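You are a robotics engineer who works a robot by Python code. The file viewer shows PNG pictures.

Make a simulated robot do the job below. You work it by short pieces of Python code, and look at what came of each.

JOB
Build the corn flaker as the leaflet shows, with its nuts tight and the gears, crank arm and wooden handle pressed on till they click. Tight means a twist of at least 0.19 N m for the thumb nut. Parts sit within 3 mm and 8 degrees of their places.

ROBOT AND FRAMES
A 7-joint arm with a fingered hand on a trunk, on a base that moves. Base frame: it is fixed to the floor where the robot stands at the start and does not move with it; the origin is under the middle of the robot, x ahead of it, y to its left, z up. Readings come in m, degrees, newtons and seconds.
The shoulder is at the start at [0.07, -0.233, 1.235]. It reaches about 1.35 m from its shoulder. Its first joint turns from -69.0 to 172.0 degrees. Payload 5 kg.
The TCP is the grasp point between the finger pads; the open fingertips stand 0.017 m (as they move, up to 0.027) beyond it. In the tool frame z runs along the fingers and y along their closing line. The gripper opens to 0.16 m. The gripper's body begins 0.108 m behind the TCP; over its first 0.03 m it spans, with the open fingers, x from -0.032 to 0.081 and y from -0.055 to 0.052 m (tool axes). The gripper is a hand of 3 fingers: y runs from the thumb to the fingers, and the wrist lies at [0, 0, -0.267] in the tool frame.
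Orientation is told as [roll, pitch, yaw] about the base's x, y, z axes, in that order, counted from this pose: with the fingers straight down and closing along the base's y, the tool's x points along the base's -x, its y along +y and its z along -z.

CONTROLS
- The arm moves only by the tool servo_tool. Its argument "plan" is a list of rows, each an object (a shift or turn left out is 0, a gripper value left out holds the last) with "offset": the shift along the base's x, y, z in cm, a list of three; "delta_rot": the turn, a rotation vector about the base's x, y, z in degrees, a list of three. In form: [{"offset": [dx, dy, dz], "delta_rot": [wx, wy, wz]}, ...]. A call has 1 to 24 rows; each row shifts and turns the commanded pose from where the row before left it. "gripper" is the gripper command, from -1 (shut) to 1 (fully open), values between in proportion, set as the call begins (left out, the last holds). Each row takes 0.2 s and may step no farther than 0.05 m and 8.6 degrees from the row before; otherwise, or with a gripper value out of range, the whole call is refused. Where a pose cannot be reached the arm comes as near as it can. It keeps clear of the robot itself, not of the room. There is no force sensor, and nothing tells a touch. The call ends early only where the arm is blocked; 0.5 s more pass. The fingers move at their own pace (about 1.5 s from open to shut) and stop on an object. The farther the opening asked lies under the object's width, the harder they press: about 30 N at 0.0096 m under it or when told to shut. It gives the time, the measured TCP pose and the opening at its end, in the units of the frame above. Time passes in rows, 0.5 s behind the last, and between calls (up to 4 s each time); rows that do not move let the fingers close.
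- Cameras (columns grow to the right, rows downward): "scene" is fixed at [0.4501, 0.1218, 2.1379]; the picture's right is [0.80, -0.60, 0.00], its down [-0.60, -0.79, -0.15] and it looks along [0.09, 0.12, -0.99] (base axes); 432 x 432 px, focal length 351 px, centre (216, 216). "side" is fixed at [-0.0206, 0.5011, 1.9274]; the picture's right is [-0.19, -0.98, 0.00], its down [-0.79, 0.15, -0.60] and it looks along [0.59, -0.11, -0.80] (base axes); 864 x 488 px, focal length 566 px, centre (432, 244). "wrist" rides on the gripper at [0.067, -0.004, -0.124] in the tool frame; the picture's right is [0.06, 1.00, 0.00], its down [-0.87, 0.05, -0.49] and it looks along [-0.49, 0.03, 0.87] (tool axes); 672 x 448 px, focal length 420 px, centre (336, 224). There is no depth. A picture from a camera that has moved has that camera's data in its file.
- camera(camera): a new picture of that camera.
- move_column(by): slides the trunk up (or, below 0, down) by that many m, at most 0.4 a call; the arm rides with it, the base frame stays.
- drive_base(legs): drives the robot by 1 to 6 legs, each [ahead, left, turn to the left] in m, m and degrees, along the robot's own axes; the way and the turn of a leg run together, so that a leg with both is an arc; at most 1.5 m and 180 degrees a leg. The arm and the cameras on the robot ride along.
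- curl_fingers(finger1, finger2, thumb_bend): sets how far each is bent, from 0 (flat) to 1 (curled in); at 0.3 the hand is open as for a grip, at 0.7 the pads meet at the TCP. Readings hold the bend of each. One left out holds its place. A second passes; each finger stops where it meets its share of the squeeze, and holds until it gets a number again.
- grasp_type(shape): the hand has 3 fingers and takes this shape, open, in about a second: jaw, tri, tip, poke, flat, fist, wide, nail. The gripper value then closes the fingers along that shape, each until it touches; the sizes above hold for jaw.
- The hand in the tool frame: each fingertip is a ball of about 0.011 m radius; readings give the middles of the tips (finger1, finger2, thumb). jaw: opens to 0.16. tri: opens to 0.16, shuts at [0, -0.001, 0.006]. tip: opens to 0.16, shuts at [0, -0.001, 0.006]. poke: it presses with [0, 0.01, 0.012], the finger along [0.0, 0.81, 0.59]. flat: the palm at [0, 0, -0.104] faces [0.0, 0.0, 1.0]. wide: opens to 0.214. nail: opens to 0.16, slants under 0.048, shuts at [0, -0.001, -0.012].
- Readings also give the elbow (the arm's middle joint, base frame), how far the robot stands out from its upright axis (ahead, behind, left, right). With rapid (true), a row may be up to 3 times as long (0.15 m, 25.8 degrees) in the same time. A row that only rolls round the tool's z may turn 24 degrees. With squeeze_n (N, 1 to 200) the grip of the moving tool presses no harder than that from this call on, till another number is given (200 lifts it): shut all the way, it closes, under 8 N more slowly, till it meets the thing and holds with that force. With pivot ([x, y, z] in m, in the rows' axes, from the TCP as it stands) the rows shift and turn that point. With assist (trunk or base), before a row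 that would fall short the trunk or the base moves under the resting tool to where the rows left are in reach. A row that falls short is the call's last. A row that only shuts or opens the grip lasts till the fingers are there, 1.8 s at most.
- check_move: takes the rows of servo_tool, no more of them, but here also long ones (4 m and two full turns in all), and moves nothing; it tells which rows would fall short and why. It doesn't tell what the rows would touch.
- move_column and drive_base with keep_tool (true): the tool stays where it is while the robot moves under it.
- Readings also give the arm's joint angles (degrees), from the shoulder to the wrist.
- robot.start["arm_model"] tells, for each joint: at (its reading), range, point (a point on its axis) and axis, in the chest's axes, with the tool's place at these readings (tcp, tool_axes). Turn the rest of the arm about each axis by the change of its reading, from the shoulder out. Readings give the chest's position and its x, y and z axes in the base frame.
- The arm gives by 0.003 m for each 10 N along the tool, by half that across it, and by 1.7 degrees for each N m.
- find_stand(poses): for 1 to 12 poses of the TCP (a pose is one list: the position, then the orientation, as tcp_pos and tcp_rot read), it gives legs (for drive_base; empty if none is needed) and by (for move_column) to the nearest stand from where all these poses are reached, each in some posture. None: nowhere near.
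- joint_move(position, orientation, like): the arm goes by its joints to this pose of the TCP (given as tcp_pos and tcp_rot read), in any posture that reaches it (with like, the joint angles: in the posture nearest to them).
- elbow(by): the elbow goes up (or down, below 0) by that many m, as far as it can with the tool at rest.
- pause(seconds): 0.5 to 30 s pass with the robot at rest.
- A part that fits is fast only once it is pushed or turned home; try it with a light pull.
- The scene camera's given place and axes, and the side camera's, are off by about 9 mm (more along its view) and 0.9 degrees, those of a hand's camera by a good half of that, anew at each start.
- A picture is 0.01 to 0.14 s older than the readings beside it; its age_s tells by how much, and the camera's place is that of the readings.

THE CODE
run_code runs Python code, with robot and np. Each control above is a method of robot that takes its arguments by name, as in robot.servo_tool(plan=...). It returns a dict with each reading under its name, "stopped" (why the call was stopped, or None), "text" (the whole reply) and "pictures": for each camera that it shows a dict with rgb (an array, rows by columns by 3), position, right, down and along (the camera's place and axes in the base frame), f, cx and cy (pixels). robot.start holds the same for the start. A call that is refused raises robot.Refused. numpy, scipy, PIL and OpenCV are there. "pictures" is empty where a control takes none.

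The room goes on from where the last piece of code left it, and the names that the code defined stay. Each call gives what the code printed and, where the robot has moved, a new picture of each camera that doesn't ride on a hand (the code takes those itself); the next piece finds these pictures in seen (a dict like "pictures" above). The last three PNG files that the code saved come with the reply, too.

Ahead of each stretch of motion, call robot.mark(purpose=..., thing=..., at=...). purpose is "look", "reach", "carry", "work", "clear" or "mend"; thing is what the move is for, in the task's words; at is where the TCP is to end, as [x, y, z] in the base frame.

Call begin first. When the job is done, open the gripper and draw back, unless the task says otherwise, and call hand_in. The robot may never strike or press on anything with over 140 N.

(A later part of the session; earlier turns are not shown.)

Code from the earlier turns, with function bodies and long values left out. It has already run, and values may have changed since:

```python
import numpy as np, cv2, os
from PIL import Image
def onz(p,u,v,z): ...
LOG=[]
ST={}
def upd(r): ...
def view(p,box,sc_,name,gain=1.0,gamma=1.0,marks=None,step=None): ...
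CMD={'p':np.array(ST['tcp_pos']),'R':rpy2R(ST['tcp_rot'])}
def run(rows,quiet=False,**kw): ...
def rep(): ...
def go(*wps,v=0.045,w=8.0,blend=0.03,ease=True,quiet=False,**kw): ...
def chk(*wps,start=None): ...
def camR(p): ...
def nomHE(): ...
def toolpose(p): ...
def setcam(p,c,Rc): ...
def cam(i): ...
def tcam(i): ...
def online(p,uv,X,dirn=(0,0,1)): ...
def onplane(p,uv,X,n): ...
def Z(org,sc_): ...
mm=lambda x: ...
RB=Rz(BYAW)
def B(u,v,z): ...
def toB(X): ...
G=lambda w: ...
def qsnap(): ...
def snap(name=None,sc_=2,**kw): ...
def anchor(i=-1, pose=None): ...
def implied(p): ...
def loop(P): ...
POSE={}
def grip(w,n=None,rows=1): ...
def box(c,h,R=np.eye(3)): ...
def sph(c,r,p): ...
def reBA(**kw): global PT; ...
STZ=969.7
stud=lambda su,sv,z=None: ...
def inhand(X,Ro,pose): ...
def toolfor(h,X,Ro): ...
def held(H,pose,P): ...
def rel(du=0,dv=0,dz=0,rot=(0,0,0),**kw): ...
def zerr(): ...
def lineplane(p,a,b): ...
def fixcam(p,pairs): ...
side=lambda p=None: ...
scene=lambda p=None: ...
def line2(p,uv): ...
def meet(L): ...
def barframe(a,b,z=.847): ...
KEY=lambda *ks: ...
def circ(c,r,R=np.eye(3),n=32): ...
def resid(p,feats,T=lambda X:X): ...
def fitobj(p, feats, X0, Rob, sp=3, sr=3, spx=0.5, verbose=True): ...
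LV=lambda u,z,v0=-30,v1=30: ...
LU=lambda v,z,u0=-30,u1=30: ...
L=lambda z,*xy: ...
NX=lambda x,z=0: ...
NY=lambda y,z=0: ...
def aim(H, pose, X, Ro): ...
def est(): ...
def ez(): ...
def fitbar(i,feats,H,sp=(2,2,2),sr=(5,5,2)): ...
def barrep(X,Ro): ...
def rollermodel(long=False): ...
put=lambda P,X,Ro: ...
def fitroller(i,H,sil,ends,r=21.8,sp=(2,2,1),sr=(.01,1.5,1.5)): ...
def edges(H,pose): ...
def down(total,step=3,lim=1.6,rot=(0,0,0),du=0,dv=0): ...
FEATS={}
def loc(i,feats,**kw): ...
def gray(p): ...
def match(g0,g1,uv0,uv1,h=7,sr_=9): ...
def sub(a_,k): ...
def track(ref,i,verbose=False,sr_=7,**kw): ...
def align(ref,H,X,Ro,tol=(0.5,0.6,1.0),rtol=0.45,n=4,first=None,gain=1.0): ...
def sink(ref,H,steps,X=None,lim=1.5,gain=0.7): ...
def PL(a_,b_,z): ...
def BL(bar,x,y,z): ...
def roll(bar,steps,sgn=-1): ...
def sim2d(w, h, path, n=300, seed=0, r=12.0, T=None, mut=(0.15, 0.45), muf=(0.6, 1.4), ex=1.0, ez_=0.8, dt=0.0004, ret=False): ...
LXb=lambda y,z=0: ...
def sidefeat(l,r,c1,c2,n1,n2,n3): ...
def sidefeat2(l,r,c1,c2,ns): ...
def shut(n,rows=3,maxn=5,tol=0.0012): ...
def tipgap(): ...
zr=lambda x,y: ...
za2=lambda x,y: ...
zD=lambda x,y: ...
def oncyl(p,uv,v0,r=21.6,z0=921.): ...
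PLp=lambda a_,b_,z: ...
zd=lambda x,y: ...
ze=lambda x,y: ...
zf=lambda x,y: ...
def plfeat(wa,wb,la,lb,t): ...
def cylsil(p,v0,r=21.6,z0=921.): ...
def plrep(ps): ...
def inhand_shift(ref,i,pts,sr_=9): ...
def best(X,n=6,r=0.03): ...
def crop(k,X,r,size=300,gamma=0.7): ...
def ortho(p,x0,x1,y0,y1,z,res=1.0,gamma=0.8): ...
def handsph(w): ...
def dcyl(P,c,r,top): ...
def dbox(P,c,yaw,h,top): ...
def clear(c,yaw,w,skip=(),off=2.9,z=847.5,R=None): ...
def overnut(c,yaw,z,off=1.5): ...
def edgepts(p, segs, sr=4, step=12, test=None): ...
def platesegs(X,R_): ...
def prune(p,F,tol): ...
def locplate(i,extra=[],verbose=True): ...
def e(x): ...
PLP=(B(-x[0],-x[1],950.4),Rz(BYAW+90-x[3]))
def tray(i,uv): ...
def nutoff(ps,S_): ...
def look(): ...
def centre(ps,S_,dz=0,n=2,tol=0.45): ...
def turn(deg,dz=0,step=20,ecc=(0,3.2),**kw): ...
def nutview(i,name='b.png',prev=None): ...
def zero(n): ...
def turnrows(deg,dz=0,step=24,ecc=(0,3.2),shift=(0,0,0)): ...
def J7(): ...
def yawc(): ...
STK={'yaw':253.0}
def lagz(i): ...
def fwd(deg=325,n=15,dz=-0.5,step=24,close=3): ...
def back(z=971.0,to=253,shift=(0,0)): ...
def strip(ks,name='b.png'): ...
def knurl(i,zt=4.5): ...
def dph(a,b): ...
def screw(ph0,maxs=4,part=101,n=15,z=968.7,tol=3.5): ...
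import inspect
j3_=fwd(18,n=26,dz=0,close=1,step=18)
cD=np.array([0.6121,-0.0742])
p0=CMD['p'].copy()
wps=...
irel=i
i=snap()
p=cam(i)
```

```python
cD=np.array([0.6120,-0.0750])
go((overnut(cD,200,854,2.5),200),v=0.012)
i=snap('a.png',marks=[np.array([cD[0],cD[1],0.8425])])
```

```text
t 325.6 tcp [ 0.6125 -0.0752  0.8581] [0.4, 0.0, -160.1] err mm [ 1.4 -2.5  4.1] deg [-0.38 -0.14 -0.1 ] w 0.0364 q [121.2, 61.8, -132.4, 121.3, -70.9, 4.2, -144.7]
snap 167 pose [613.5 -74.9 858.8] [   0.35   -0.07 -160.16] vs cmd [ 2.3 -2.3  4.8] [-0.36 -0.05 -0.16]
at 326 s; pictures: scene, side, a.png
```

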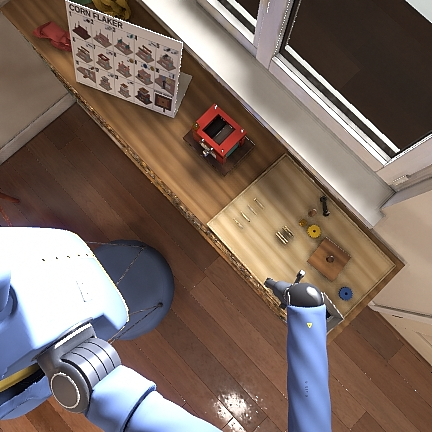

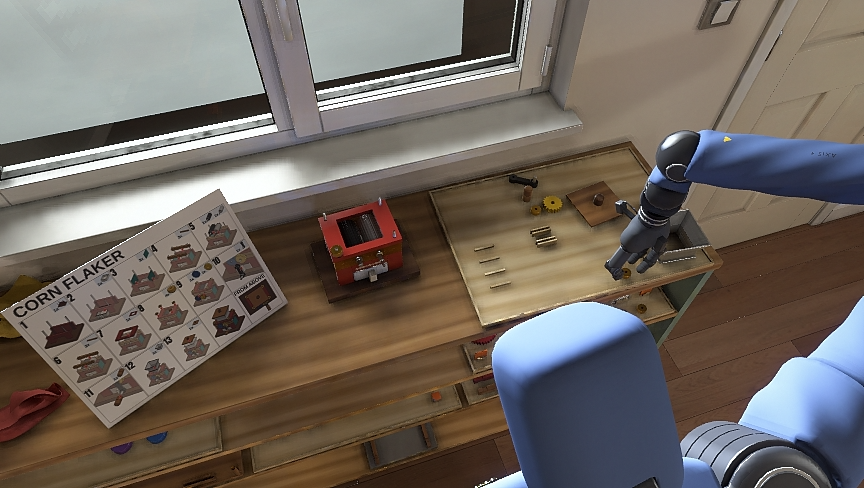

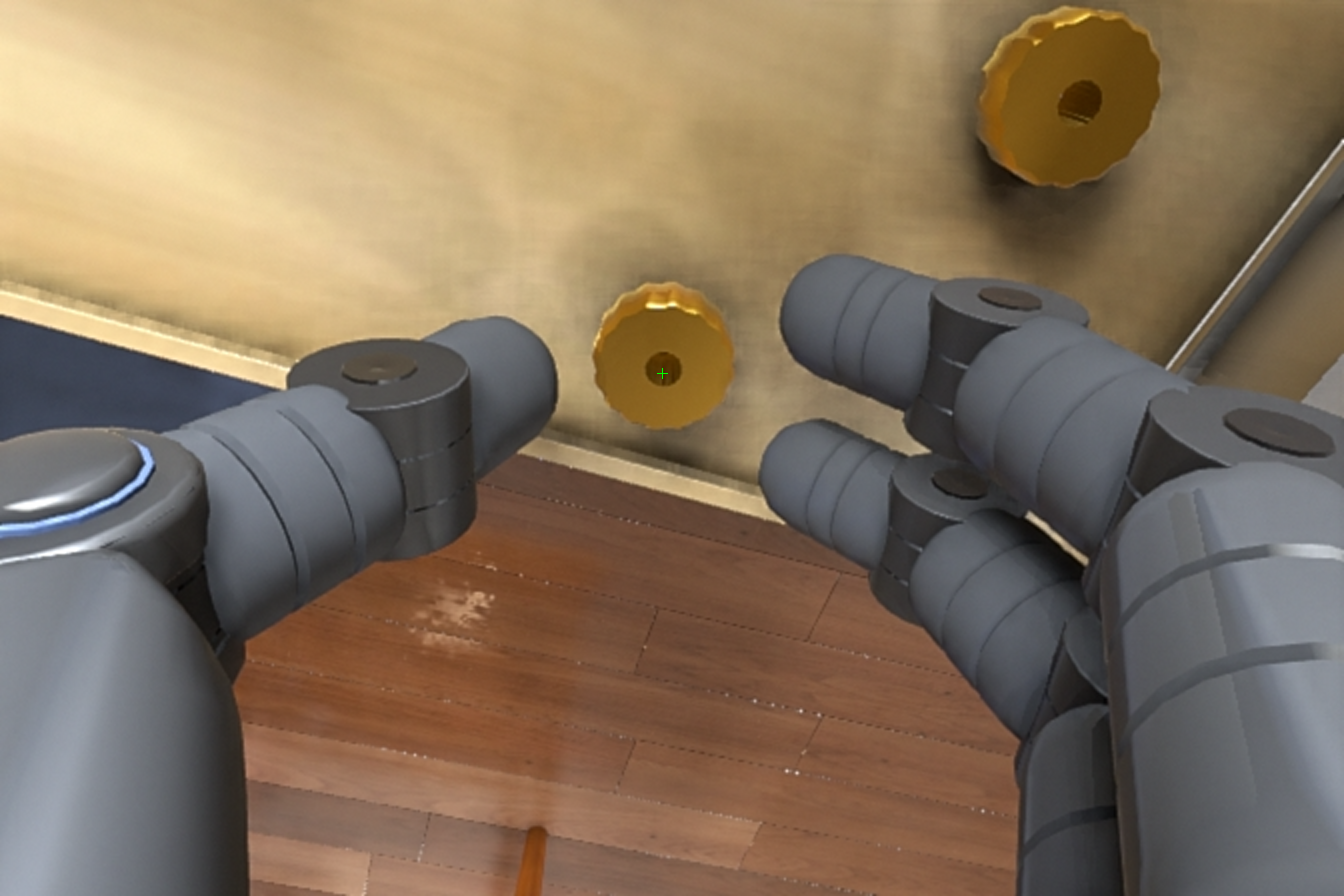

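```python
anchor(i)
cD=onz(cam(i),663/2,368.5/2,0.8425)[:2];print(cD)
go((overnut(cD,200,846.3,2.5),200),v=0.008,gripper=G(0.030))
i=snap()
run(zero(2),gripper=-1,squeeze_n=15)
i=snap('a.png');print(ST['fingertips'],tipgap())
```

```text
[ 0.6129 -0.0748]
t 326.7 tcp [ 0.6098 -0.0724  0.8454] [-0.4, 0.0, -160.2] err mm [-2.2  0.  -0.9] deg [ 0.38  0.14 -0.2 ] w 0.0283 q [119.7, 61.9, -132.3, 121.1, -69.7, 3.7, -144.9]
snap 168 pose [611.1 -71.8 845.4] [  -0.4     0.   -160.18] vs cmd [-1.   0.7 -0.9] [ 0.38  0.13 -0.18]
t 327.6 tcp [ 0.6107 -0.0727  0.8473] [-0.6, 0.0, -160.3] err mm [-1.3 -0.3  1. ] deg [ 0.56  0.2  -0.3 ] w 0.0132 q [119.8, 62.0, -132.2, 120.9, -69.8, 4.1, -145.1]
snap 169 pose [611.2 -71.5 847.8] [  -0.66   -0.   -160.25] vs cmd [-0.9  0.9  1.5] [ 0.62  0.23 -0.25]
[[0.0152, 0.0185, 0.0071], [-0.0155, 0.0186, 0.0073], [0.0005, -0.0217, 0.0059]] 0.040249999999999994
at 328 s; pictures: scene, side, a.png
```

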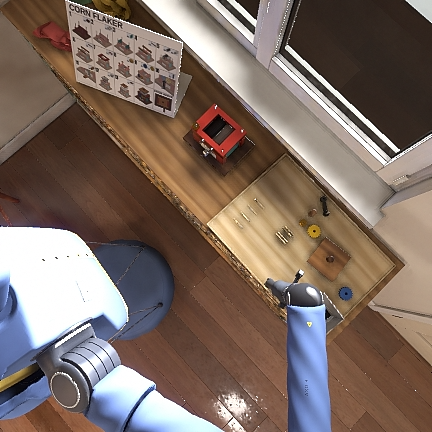

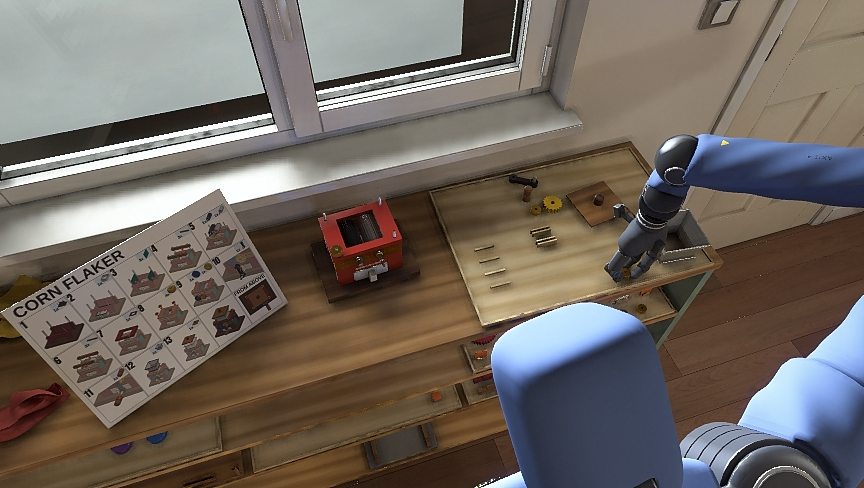

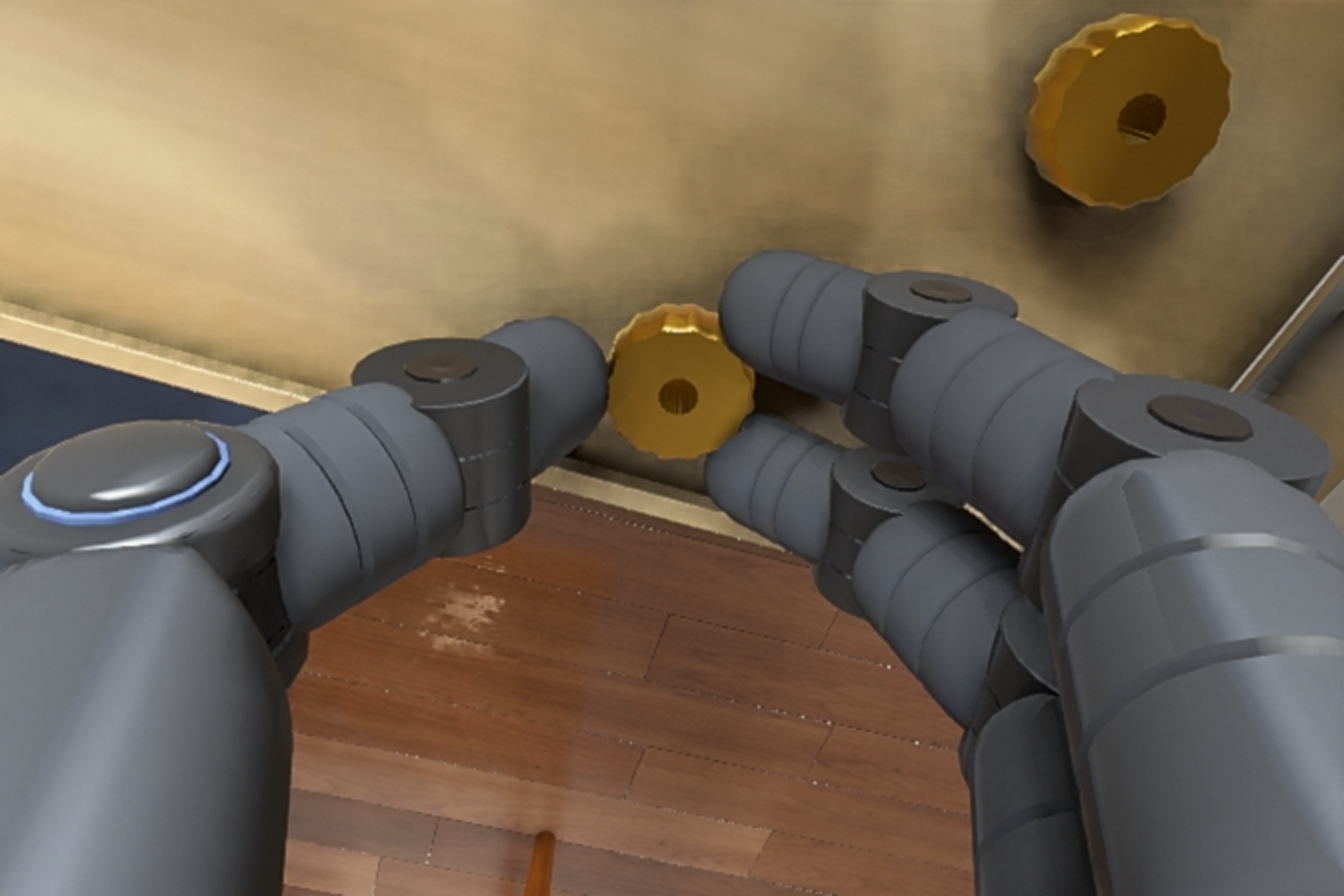

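```python
S_=stud(1,-1);print(S_,STZ)
robot.mark(purpose='carry',thing='thumb nut 2',at=overnut(S_,250,972,3).tolist())
p0=CMD['p'].copy()
go((p0+[0,0,0.012],200),v=0.008,ease=False)
i=snap();print(ST['fingertips'],tipgap());nutview(i)
wps=[(p0+[0.01,0.02,0.08],202),(np.array([0.73,0.22,1.01]),230),(overnut(S_,250,1025,2.7),250),(overnut(S_,250,STZ+25.7,2.7),250)]
chk(*wps)
```

```text
[0.8327 0.4565 0.9697] 969.7
t 328.6 tcp [ 0.6104 -0.0714  0.8569] [-0.4, 0.0, -160.1] err mm [-1.6  1.  -1.4] deg [ 0.38  0.14 -0.1 ] w 0.0147 q [120.6, 62.2, -131.8, 121.4, -70.7, 4.5, -144.8]
snap 170 pose [610.7 -71.6 857. ] [  -0.43    0.04 -160.16] vs cmd [-1.4  0.8 -1.3] [ 0.41  0.11 -0.16]
[[0.0145, 0.0171, 0.0063], [-0.0148, 0.0167, 0.0055], [0.0001, -0.0194, 0.0047]] 0.0363
every row is in reach
fingertips at the last pose, as now bent (base frame): [[0.849, 0.466, 0.987], [0.839, 0.438, 0.987], [0.81, 0.464, 0.989]]
at 329 s; pictures: scene, side, b.png
```

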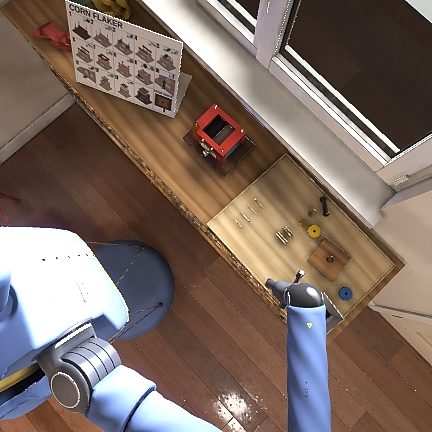

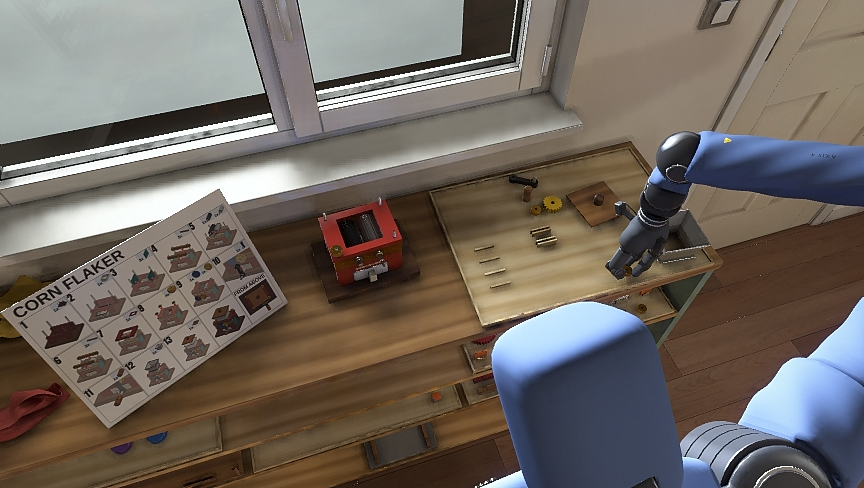

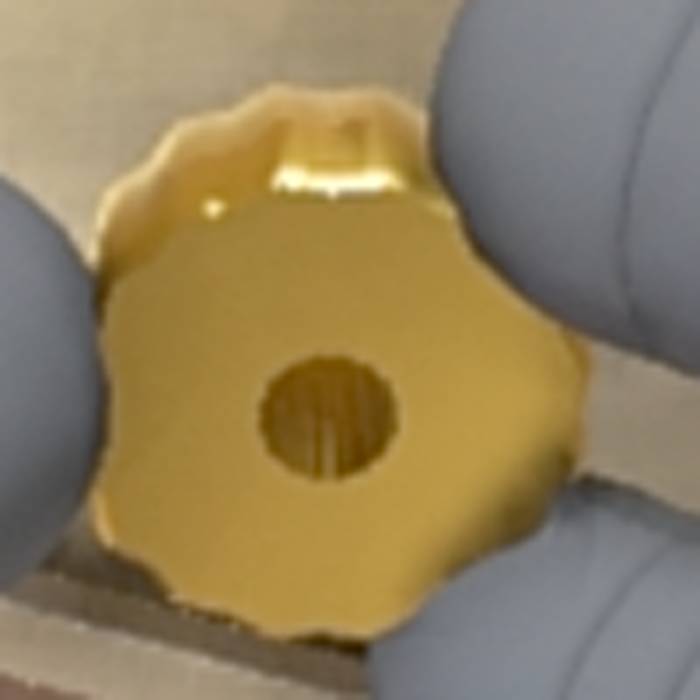

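```python
go(*wps)
i,ps=look();print(nutoff(ps,S_),toB(ps[0]),mm(ps[0]-CMD['p']),len(FEATS[i]),ST['elbow'])
view(cam(i),(0,0,672,448),2,'a.png',marks=[S_]+[np.array([s[0],s[1]]) for s in platesegs(*PLP)]);nutview(i)
P_=CMD['p'];chk((P_,130),(P_,10),(P_,-72))
```

```text
t 332.3 tcp [0.8293 0.4565 0.9921] [-0.4, 0.5, -110.0] err mm [-0.8 -0.9 -3.3] deg [0.61 0.2  0.  ] w 0.0149 q [117.3, 4.1, -119.8, 82.7, -65.5, 30.4, -171.8]
(array([-0.9398,  0.0213,  0.    ]), array([-0.6659, -0.2115,  0.    ])) [ 48.2 -62.9 993.8] [ 0.4  0.2 -1.6] 5 [0.581, 0.1142, 1.4737]
every row is in reach
fingertips at the last pose, as now bent (base frame): [[0.839, 0.477, 0.988], [0.848, 0.449, 0.987], [0.809, 0.452, 0.99]]
at 332 s; pictures: scene, side, a.png, b.png
```

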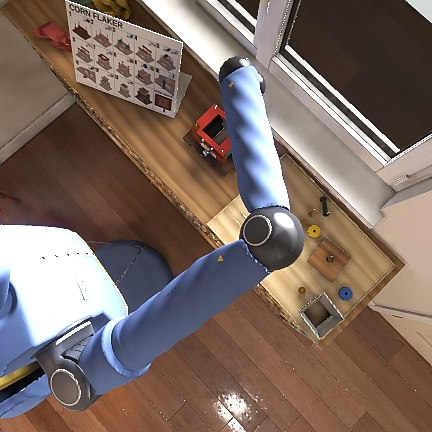

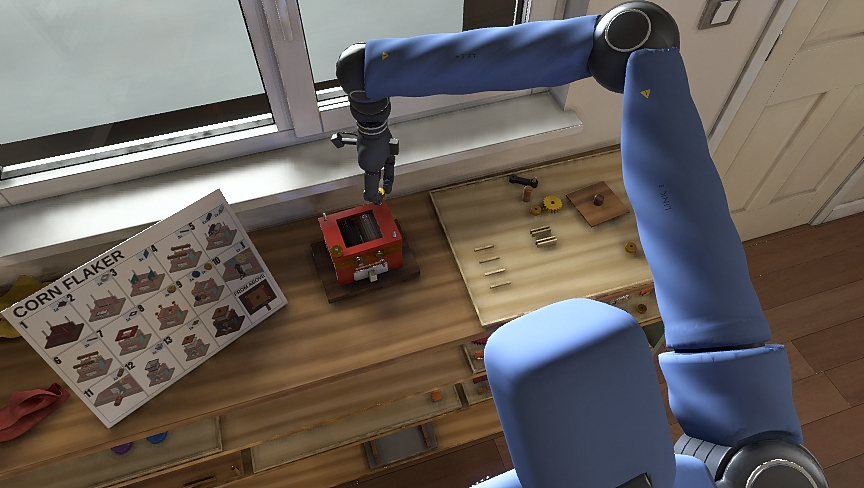

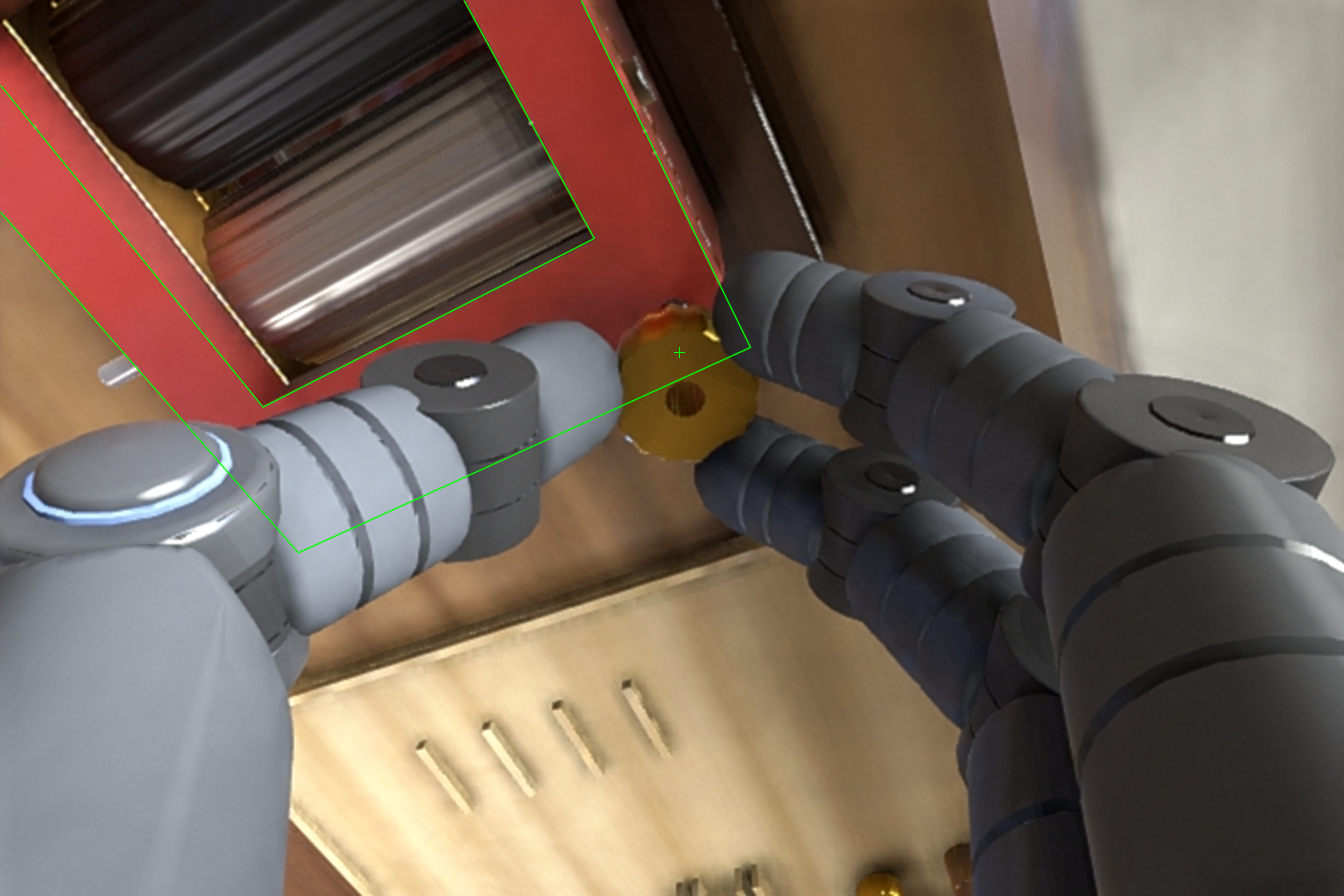

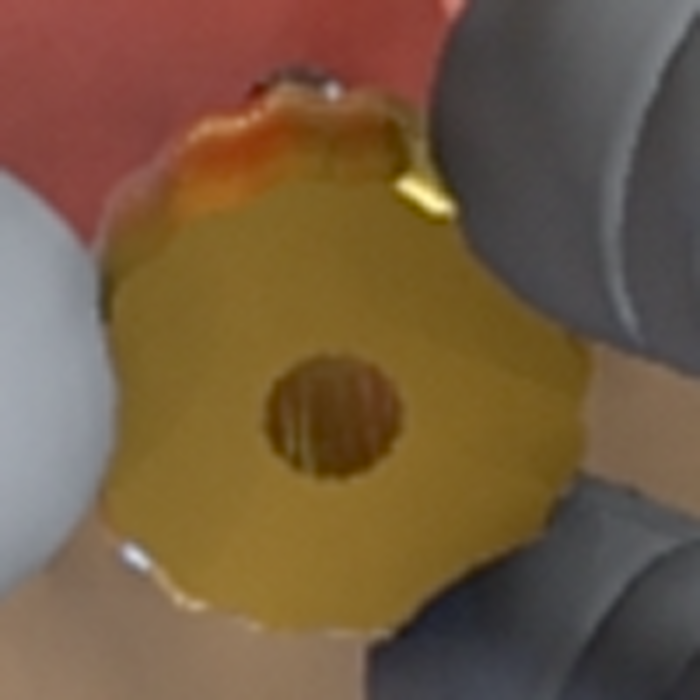

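```python
anchor(pose=ps);ps=centre(ps,S_,dz=-3.5)
def lower(steps,lim=2.0):
    global ps,i
    z0=ps[0][2]*1000;tot=0
    for st in steps:
        d,w=nutoff(ps,S_)
        rel(d[0]*0.7*(abs(d[0])>0.3),d[1]*0.7*(abs(d[1])>0.3),-st,quiet=True,v=0.006,ease=False);tot+=st
        i,ps=look();lag=ps[0][2]*1000-z0+tot
        print('z',round(ps[0][2]*1000,1),'lag',round(lag,1),'off',nutoff(ps,S_)[0].round(1),nutoff(ps,S_)[1].round(1),knurl(i))
        if lag>lim: break
lower([6]);nutview(i);print(ST["joints allow a turn about the tool's z of"])
```

```text
off [-0.94  0.02  0.  ] [-0.67 -0.21  0.  ] z 993.8
  off [ 1.47 -0.63  0.  ] [ 0.42 -0.14  0.  ] z 990.5
  off [ 1.42 -0.5   0.  ] [-0.21 -0.14  0.  ] z 990.4
z 983.9 lag -0.5 off [ 0.4 -0.5  0. ] [-0.1 -0.2  0. ] (8.5, 0.17, [-0.3, 3.5], 49)
[350.0, -20.0]
at 335 s; pictures: scene, side, b.png
```

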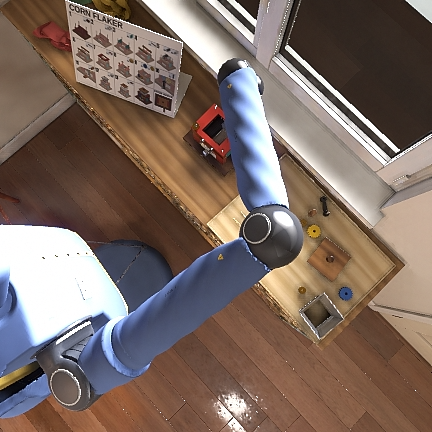

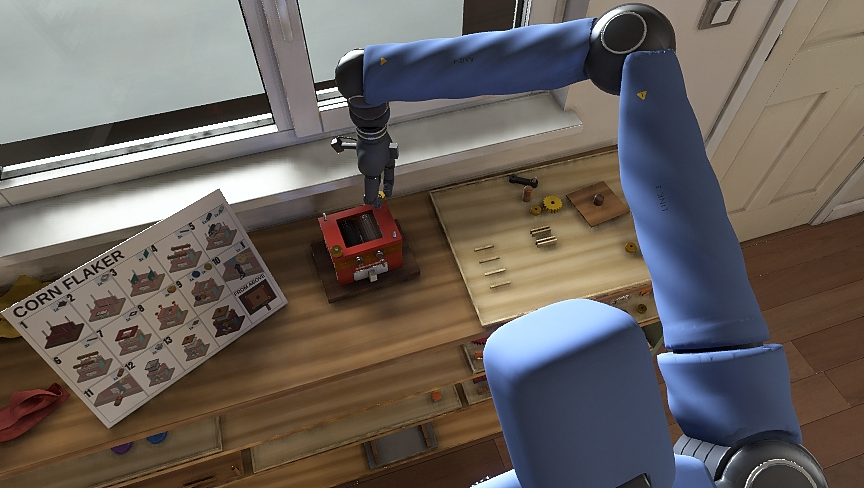

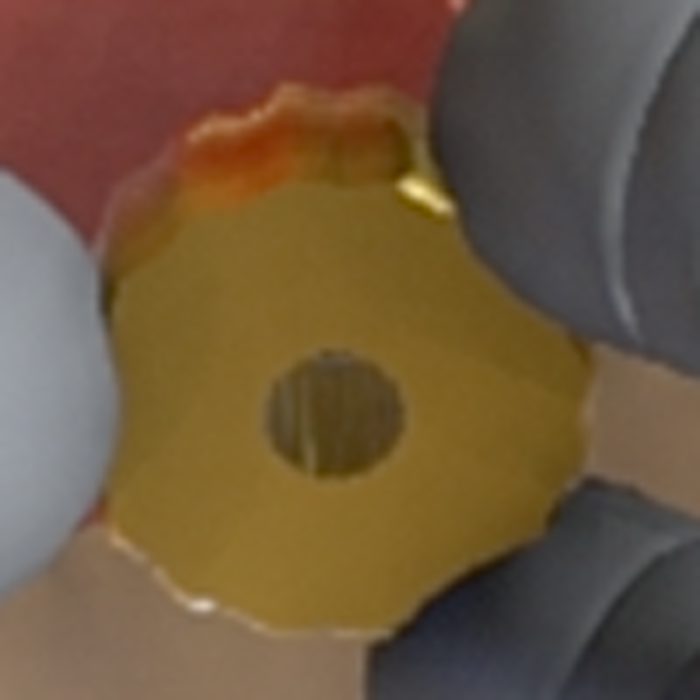

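```python
lower([8,5.5],lim=1.3);nutview(i);print(mm(CMD['p']),mm(ps[0]))
```

```text
z 976.5 lag 0.6 off [-0.5 -0.4  0. ] [-0.  -0.2  0. ] (7.6, 0.17, [-0.3, 3.5], 51)
z 972.1 lag 1.7 off [ 0.1 -0.1  0. ] [-0.1 -0.2  0. ] (9.3, 0.16, [-0.3, 3.3], 50)
[832.1 456.3 970.8] [829.4 457.7 972.1]
at 336 s; pictures: scene, side, b.png
```

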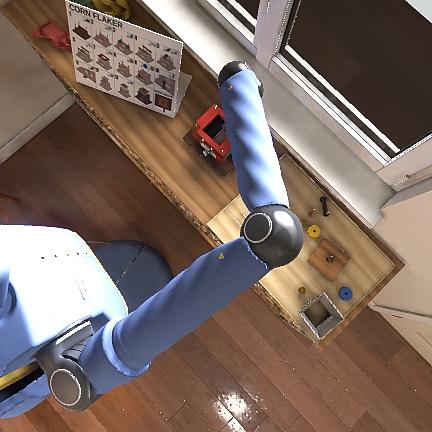

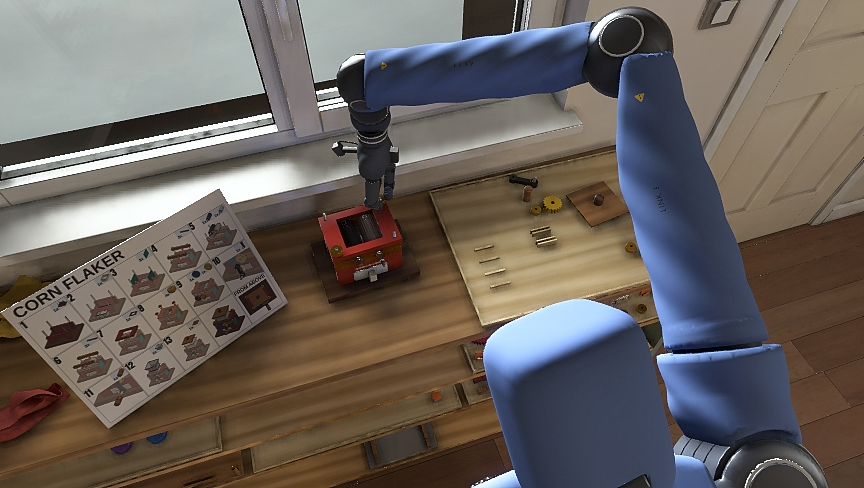

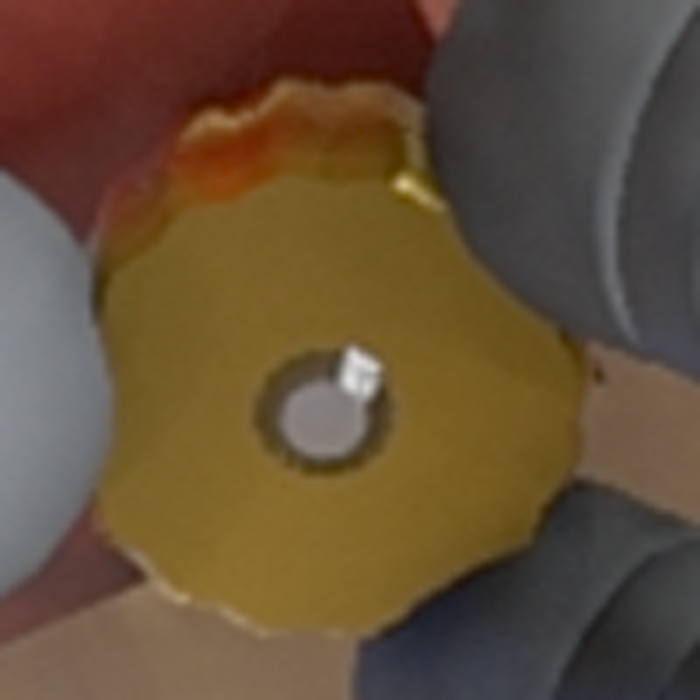

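```python
robot.mark(purpose='work',thing='thumb nut 2',at=overnut(S_,-80,971,3.2).tolist())
def fwd(deg=325,n=15,dz=-0.5,step=24,close=3,shift=(0,0,0)):
    kw=dict(gripper=-1,squeeze_n=n)
    run(zero(close)+turnrows(-deg,dz=dz,step=step,shift=shift),rapid=True,quiet=True,**kw);STK['yaw']-=deg
    i,ps=look();print('fwd to',round(STK['yaw']),'J7',J7(),'lag',lagz(i),'off',nutoff(ps,S_)[0].round(1),'w',ST['grip_width'],'tips y',np.round(np.array(ST['fingertips'])[:,1]*1000,1),'knurl',knurl(i),'t',ST['clock']);return i
STK['yaw']=250
a1=fwd(330,close=0,dz=-1.0,shift=(-1.2,0.9,0));print(ST["joints allow a turn about the tool's z of"])
a2=back(z=970.0,to=250);print(ST["joints allow a turn about the tool's z of"])
strip([i,a1,a2])
```

```text
fwd to -80 J7 152.7 lag (-0.21, 0.8) off [ 0.6 -0.   0. ] w 0.0154 tips y [ 17.1  15.8 -18.2] knurl (8.3, 0.26, [-0.7, 4.1], 53) t 340.1
[20.0, -350.0]
back J7 -152.0 off [ 1.9 -1.6  0. ] z 970.3 elbow [0.5161, 0.21, 1.5662]
[350.0, -20.0]
at 345 s; pictures: scene, side, b.png
```

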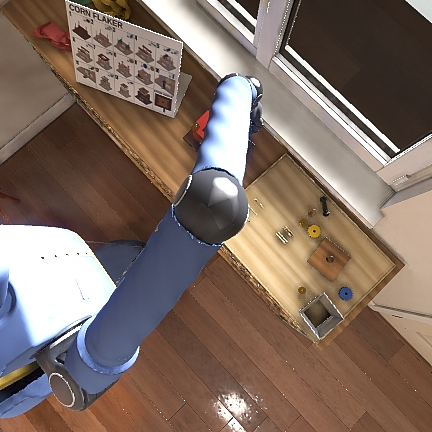

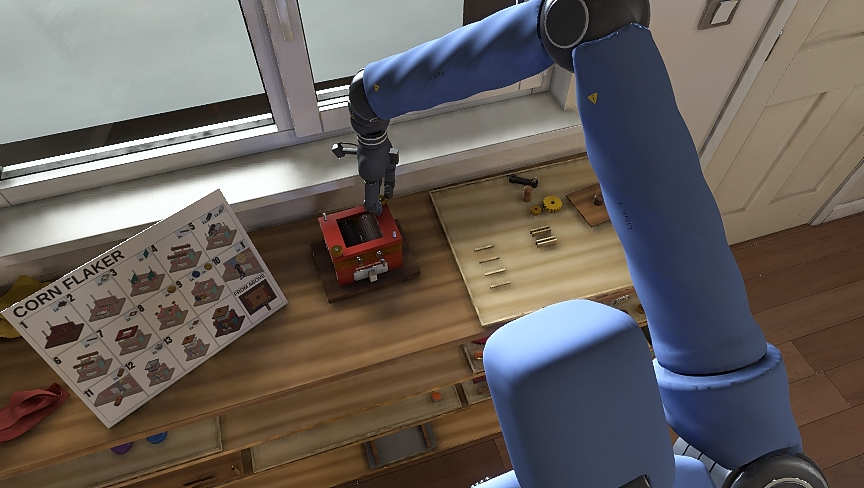

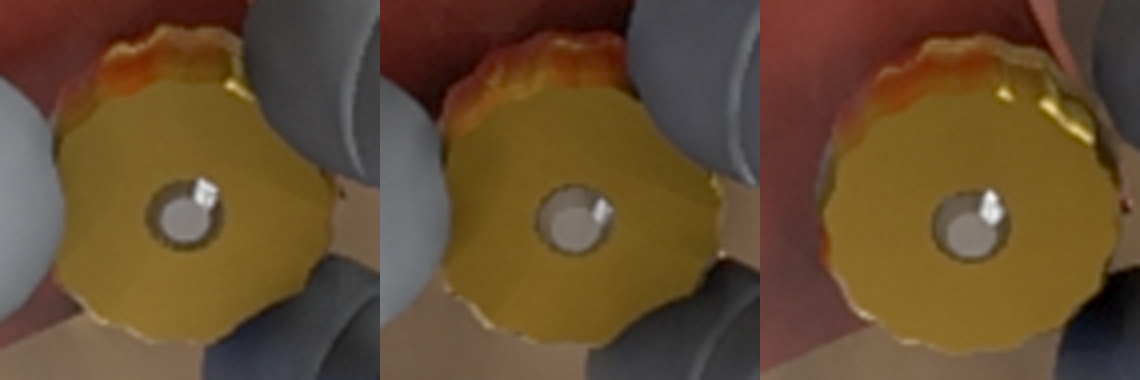

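```python
def fwd(deg=325,n=15,dz=-0.5,step=24,close=3,shift=(0,0,0),pre=(0,0,0)):
    kw=dict(gripper=-1,squeeze_n=n)
    z_=zero(close)
    if close and np.any(pre):
        z_=[{'offset':(RB@np.array(pre,float)/10).tolist()}]+zero(close-1)
    p_=CMD['p'].copy()
    run(z_+turnrows(-deg,dz=dz,step=step,shift=shift),rapid=True,quiet=True,**kw);STK['yaw']-=deg
    i,ps=look();print('fwd to',round(STK['yaw']),'J7',J7(),'lag',lagz(i),'off',nutoff(ps,S_)[0].round(1),'w',ST['grip_width'],'tips y',np.round(np.array(ST['fingertips'])[:,1]*1000,1),'knurl',knurl(i),'t',ST['clock']);return i
def back(z=971.0,to=253,shift=(0,0)):
    run(zero(1)+turnrows(to-STK['yaw'],shift=(shift[0],shift[1],z-CMD['p'][2]*1000)),rapid=True,gripper=G(0.030),squeeze_n=200,quiet=True);STK['yaw']=to
    i,ps=look();print('back J7',J7(),'off',nutoff(ps,S_)[0].round(1),'z',round(ps[0][2]*1000,1),'cmd z',round(CMD['p'][2]*1000,1),'elbow',ST['elbow']);return i
def pre_(j,g=0.5):
    d=nutoff(POSE[j],S_)[0]*g;d[np.abs(d)<0.35]=0;return d
ks=[a2];j=a2
for s in range(2):
    j=fwd(335,dz=-0.3,pre=pre_(j));ks.append(j)
    j=back(z=969.6,to=250);ks.append(j)
strip(ks[1:])
```

```text
fwd to -85 J7 158.0 lag (-0.28, -1.2) off [ 1.4 -0.   0. ] w 0.015 tips y [ 16.2  13.3 -15.4] knurl (-5.8, 0.19, [-1.0, 4.5], 37) t 349.1
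back J7 -152.0 off [0.5 1.4 0. ] z 969.1 cmd z 969.6 elbow [0.518, 0.2111, 1.5671]
fwd to -85 J7 158.1 lag (-0.05, -0.8) off [ 1.9 -0.   0. ] w 0.0084 tips y [ 13.9  11.4 -14.6] knurl (8.9, 0.89, [1.2, 4.4], 10) t 358.9
back J7 -151.8 off [-0.1 -1.4  0. ] z 969.6 cmd z 969.6 elbow [0.5136, 0.2133, 1.5652]
at 364 s; pictures: scene, side, b.png
```

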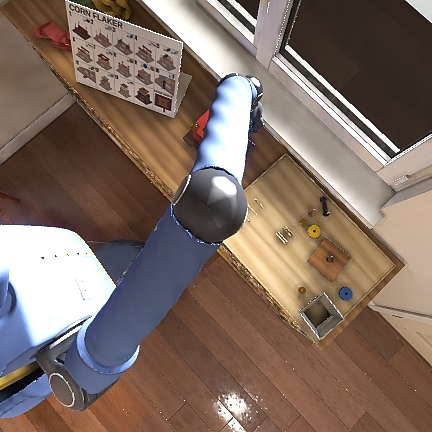

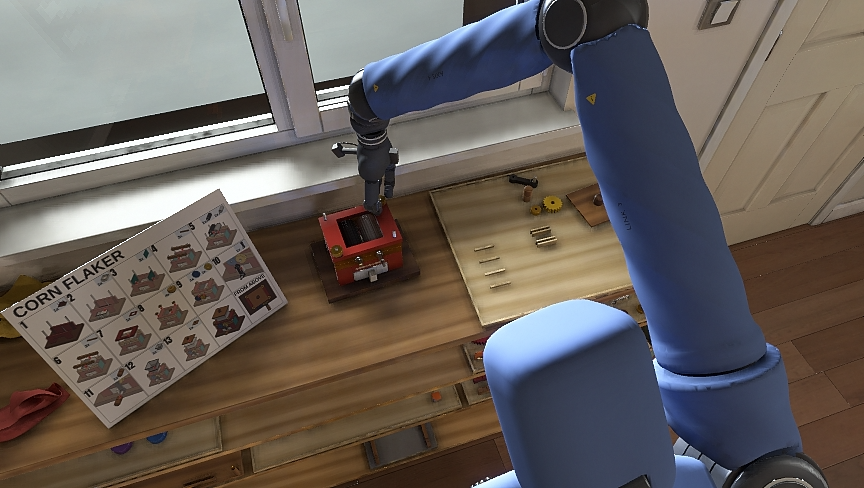

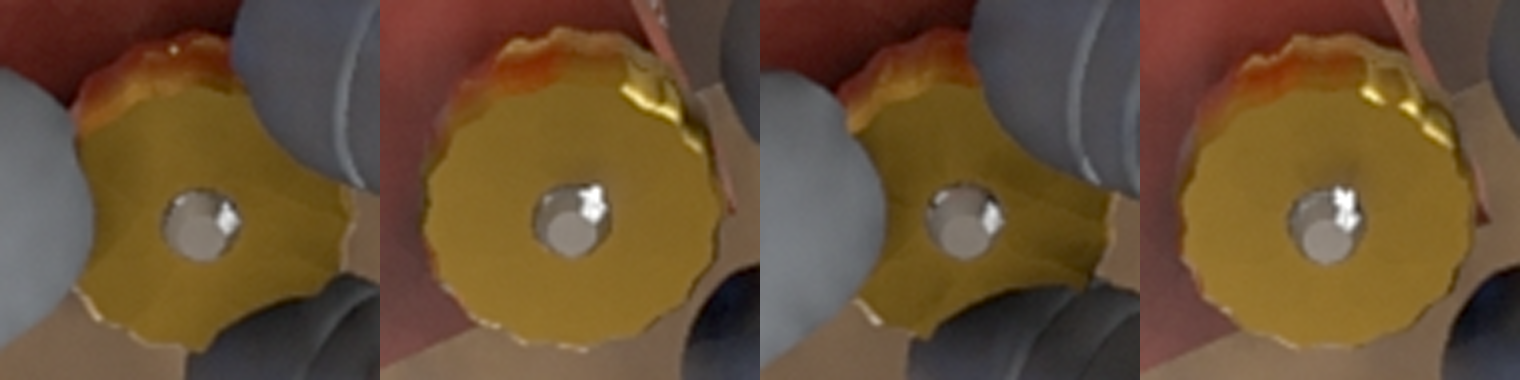

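```python
for k in list(range(146,165))+list(range(a1-1,len(LOG))):
    print(k,np.round(LOG[k]['tips'][:,1:]*1000,1).tolist(),'tcp z',round(LOG[k]['tcp'][2]*1000,1),'tp',round(toolpose(LOG[k])[0][2]*1000,1),'plate',round(POSE[k][0][2]*1000,1) if k in POSE else None,'cmd',round(LOG[k]['cmd'][0][2]*1000,1),'yaw',LOG[k]['rpy'][2])
Image.fromarray(np.hstack([view(cam(k),(250,110,440,280),4,None,gamma=0.7) for k in (153,ks[3])])).save('a.png')
```

```text
146 [[24.0, 6.2], [24.9, 6.6], [-26.1, 4.9]] tcp z 970.9 tp 971.1 plate 970.5 cmd 971.0 yaw -106.9
147 [[16.9, 5.8], [18.0, 7.4], [-17.8, 4.6]] tcp z 971.0 tp 970.7 plate 970.3 cmd 970.5 yaw -72.3
148 [[24.5, 6.7], [25.1, 6.8], [-26.3, 5.1]] tcp z 971.6 tp 971.5 plate 971.4 cmd 971.0 yaw -106.9
149 [[17.2, 6.0], [18.2, 6.0], [-18.2, 4.7]] tcp z 970.9 tp 971.0 plate 970.4 cmd 970.5 yaw -72.7
150 [[24.1, 5.9], [23.7, 6.2], [-25.1, 5.1]] tcp z 972.5 tp 972.5 plate 972.1 cmd 971.0 yaw -107.1
151 [[16.4, 6.1], [19.2, 6.3], [-18.3, 4.7]] tcp z 971.5 tp 971.9 plate 972.2 cmd 970.7 yaw 144.4
152 [[16.4, 6.1], [19.2, 6.3], [-18.3, 4.7]] tcp z 972.0 tp 972.4 plate 972.0 cmd 970.4 yaw 36.5
153 [[16.4, 6.1], [19.2, 6.3], [-18.3, 4.7]] tcp z 971.2 tp 972.1 plate 972.0 cmd 970.1 yaw -71.3
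154 [[23.6, 5.6], [24.9, 5.4], [-26.0, 4.6]] tcp z 972.3 tp 972.8 plate 972.8 cmd 970.6 yaw -107.3
155 [[16.3, 6.0], [18.0, 5.7], [-17.7, 3.9]] tcp z 973.1 tp 973.0 plate 972.7 cmd 970.3 yaw 144.4
156 [[16.3, 6.0], [18.0, 5.7], [-17.7, 3.9]] tcp z 973.1 tp 973.8 plate 973.0 cmd 970.0 yaw 110.5
157 [[14.5, 5.7], [18.0, 5.7], [-17.9, 5.0]] tcp z 972.8 tp 973.2 plate 973.4 cmd 969.8 yaw 9.7
158 [[23.8, 5.8], [23.8, 6.1], [-25.6, 5.2]] tcp z 971.7 tp 972.2 plate 972.1 cmd 968.3 yaw 9.8
159 [[18.0, 5.6], [17.0, 6.1], [-19.3, 5.6]] tcp z 971.3 tp 971.8 plate 971.6 cmd 968.3 yaw 9.8
160 [[15.8, 4.7], [19.2, 7.2], [-18.3, 4.9]] tcp z 971.9 tp 971.4 plate 971.5 cmd 968.3 yaw -23.9
161 [[15.0, 4.7], [19.2, 7.2], [-18.3, 4.9]] tcp z 971.2 tp 971.2 plate 971.7 cmd 968.3 yaw -35.9
162 [[15.0, 4.7], [19.2, 7.2], [-18.3, 4.9]] tcp z 971.7 tp 971.9 plate 971.6 cmd 968.3 yaw -52.0
163 [[10.9, 4.0], [19.2, 7.2], [-15.6, 3.4]] tcp z 973.2 tp 973.5 plate 972.4 cmd 968.3 yaw -70.1
164 [[29.5, 5.4], [28.4, 5.7], [-29.9, 5.4]] tcp z 973.0 tp 973.1 plate 973.1 cmd 971.3 yaw -70.2
176 [[17.1, 6.3], [15.8, 5.5], [-18.9, 4.9]] tcp z 970.6 tp 971.3 plate 972.1 cmd 970.8 yaw -109.9
177 [[17.1, 6.3], [15.8, 5.5], [-18.2, 3.8]] tcp z 969.9 tp 970.4 plate 970.7 cmd 969.8 yaw -80.5
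178 [[25.0, 6.6], [23.8, 5.9], [-26.7, 5.6]] tcp z 970.1 tp 969.9 plate 970.3 cmd 970.0 yaw -110.0
179 [[16.2, 5.1], [13.3, 3.5], [-15.4, 3.7]] tcp z 968.0 tp 968.4 plate 968.5 cmd 969.7 yaw -85.3
180 [[24.8, 7.4], [25.8, 6.9], [-27.2, 4.5]] tcp z 969.4 tp 968.9 plate 969.1 cmd 969.6 yaw -110.1
181 [[13.9, 5.6], [11.4, 5.9], [-14.6, 3.2]] tcp z 968.0 tp 968.3 plate 968.5 cmd 969.3 yaw -85.4
182 [[26.0, 6.2], [24.8, 6.6], [-26.7, 4.3]] tcp z 970.5 tp 969.8 plate 969.6 cmd 969.6 yaw -109.8
at 364 s; pictures: a.png
```

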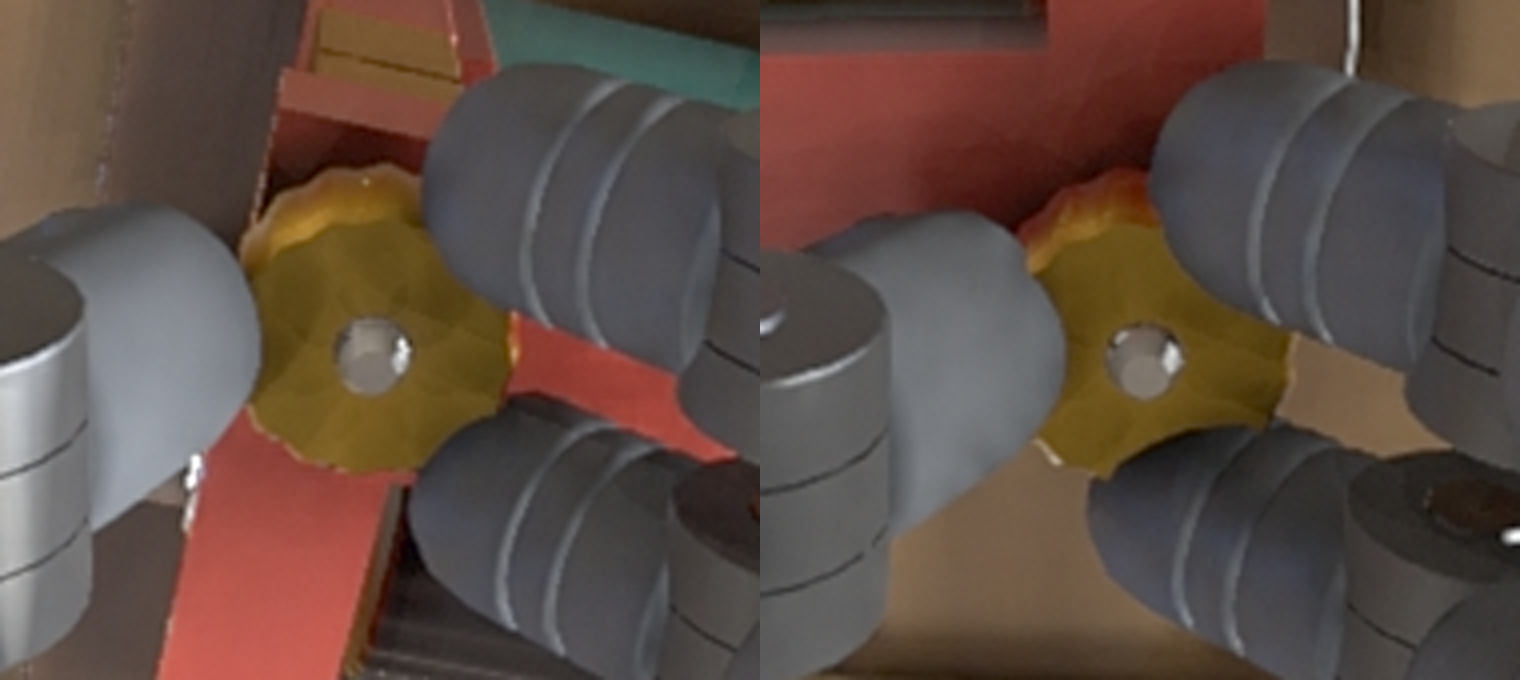

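```python
d=pre_(j);d[2]=1.8
j=fwd(335,dz=-0.3,pre=d);ks=[j]
if lagz(j)[0]<0.45:
    j=back(z=971.0,to=250);ks.append(j)
strip(ks+[154])
```

```text
fwd to -85 J7 157.8 lag (-0.07, -0.8) off [ 1.4 -0.3  0. ] w 0.0133 tips y [ 18.9  16.8 -16.7] knurl (0.6, 0.15, [1.1, 4.4], 51) t 367.9
back J7 -151.7 off [ 1.3 -1.1  0. ] z 972.5 cmd z 971.0 elbow [0.5121, 0.2125, 1.5675]
at 373 s; pictures: scene, side, b.png
```

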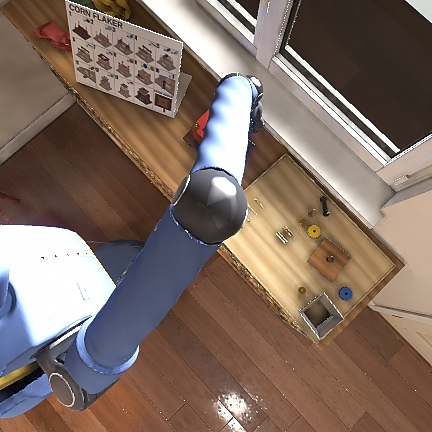

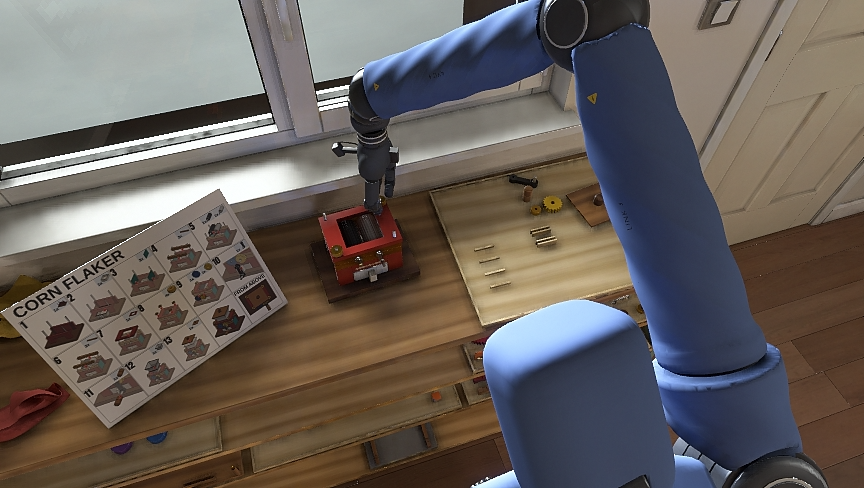

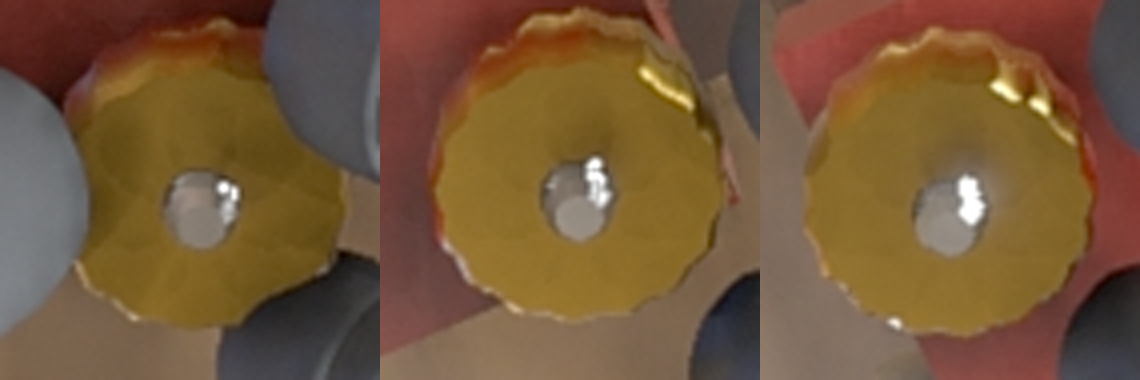

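```python
def finish(j,first=200,part=45,n=20):
    d=pre_(j);d[2]=np.clip(971.3-POSE[j][0][2]*1000,-1.5,1.5)*0.7
    j=fwd(first,n=n,dz=-0.3,pre=d);ks=[j]
    while lagz(j)[0]<0.45 and STK['yaw']>YMIN+20:
        j=fwd(min(part,STK['yaw']-YMIN),n=n,dz=-0.1,close=0,step=18);ks.append(j)
    strip(ks[-4:]);return j
YMIN=-85
j=finish(j)
```

```text
fwd to 50 J7 25.2 lag (-0.37, 0.7) off [1.1 0.  0. ] w 0.015 tips y [ 16.6  17.2 -18.1] knurl (-1.1, 0.15, [0.7, 3.0], 39) t 375.6
fwd to 5 J7 70.2 lag (0.07, 1.6) off [ 1.8 -1.1  0. ] w 0.0151 tips y [ 16.6  17.8 -18.1] knurl (-1.7, 0.23, [0.8, 3.4], 41) t 376.7
fwd to -40 J7 115.3 lag (1.12, 2.3) off [ 1.2 -1.8  0. ] w 0.0149 tips y [ 15.4  17.8 -18.1] knurl (-1.4, 0.1, [0.6, 3.5], 38) t 377.8
at 378 s; pictures: scene, side, b.png
```

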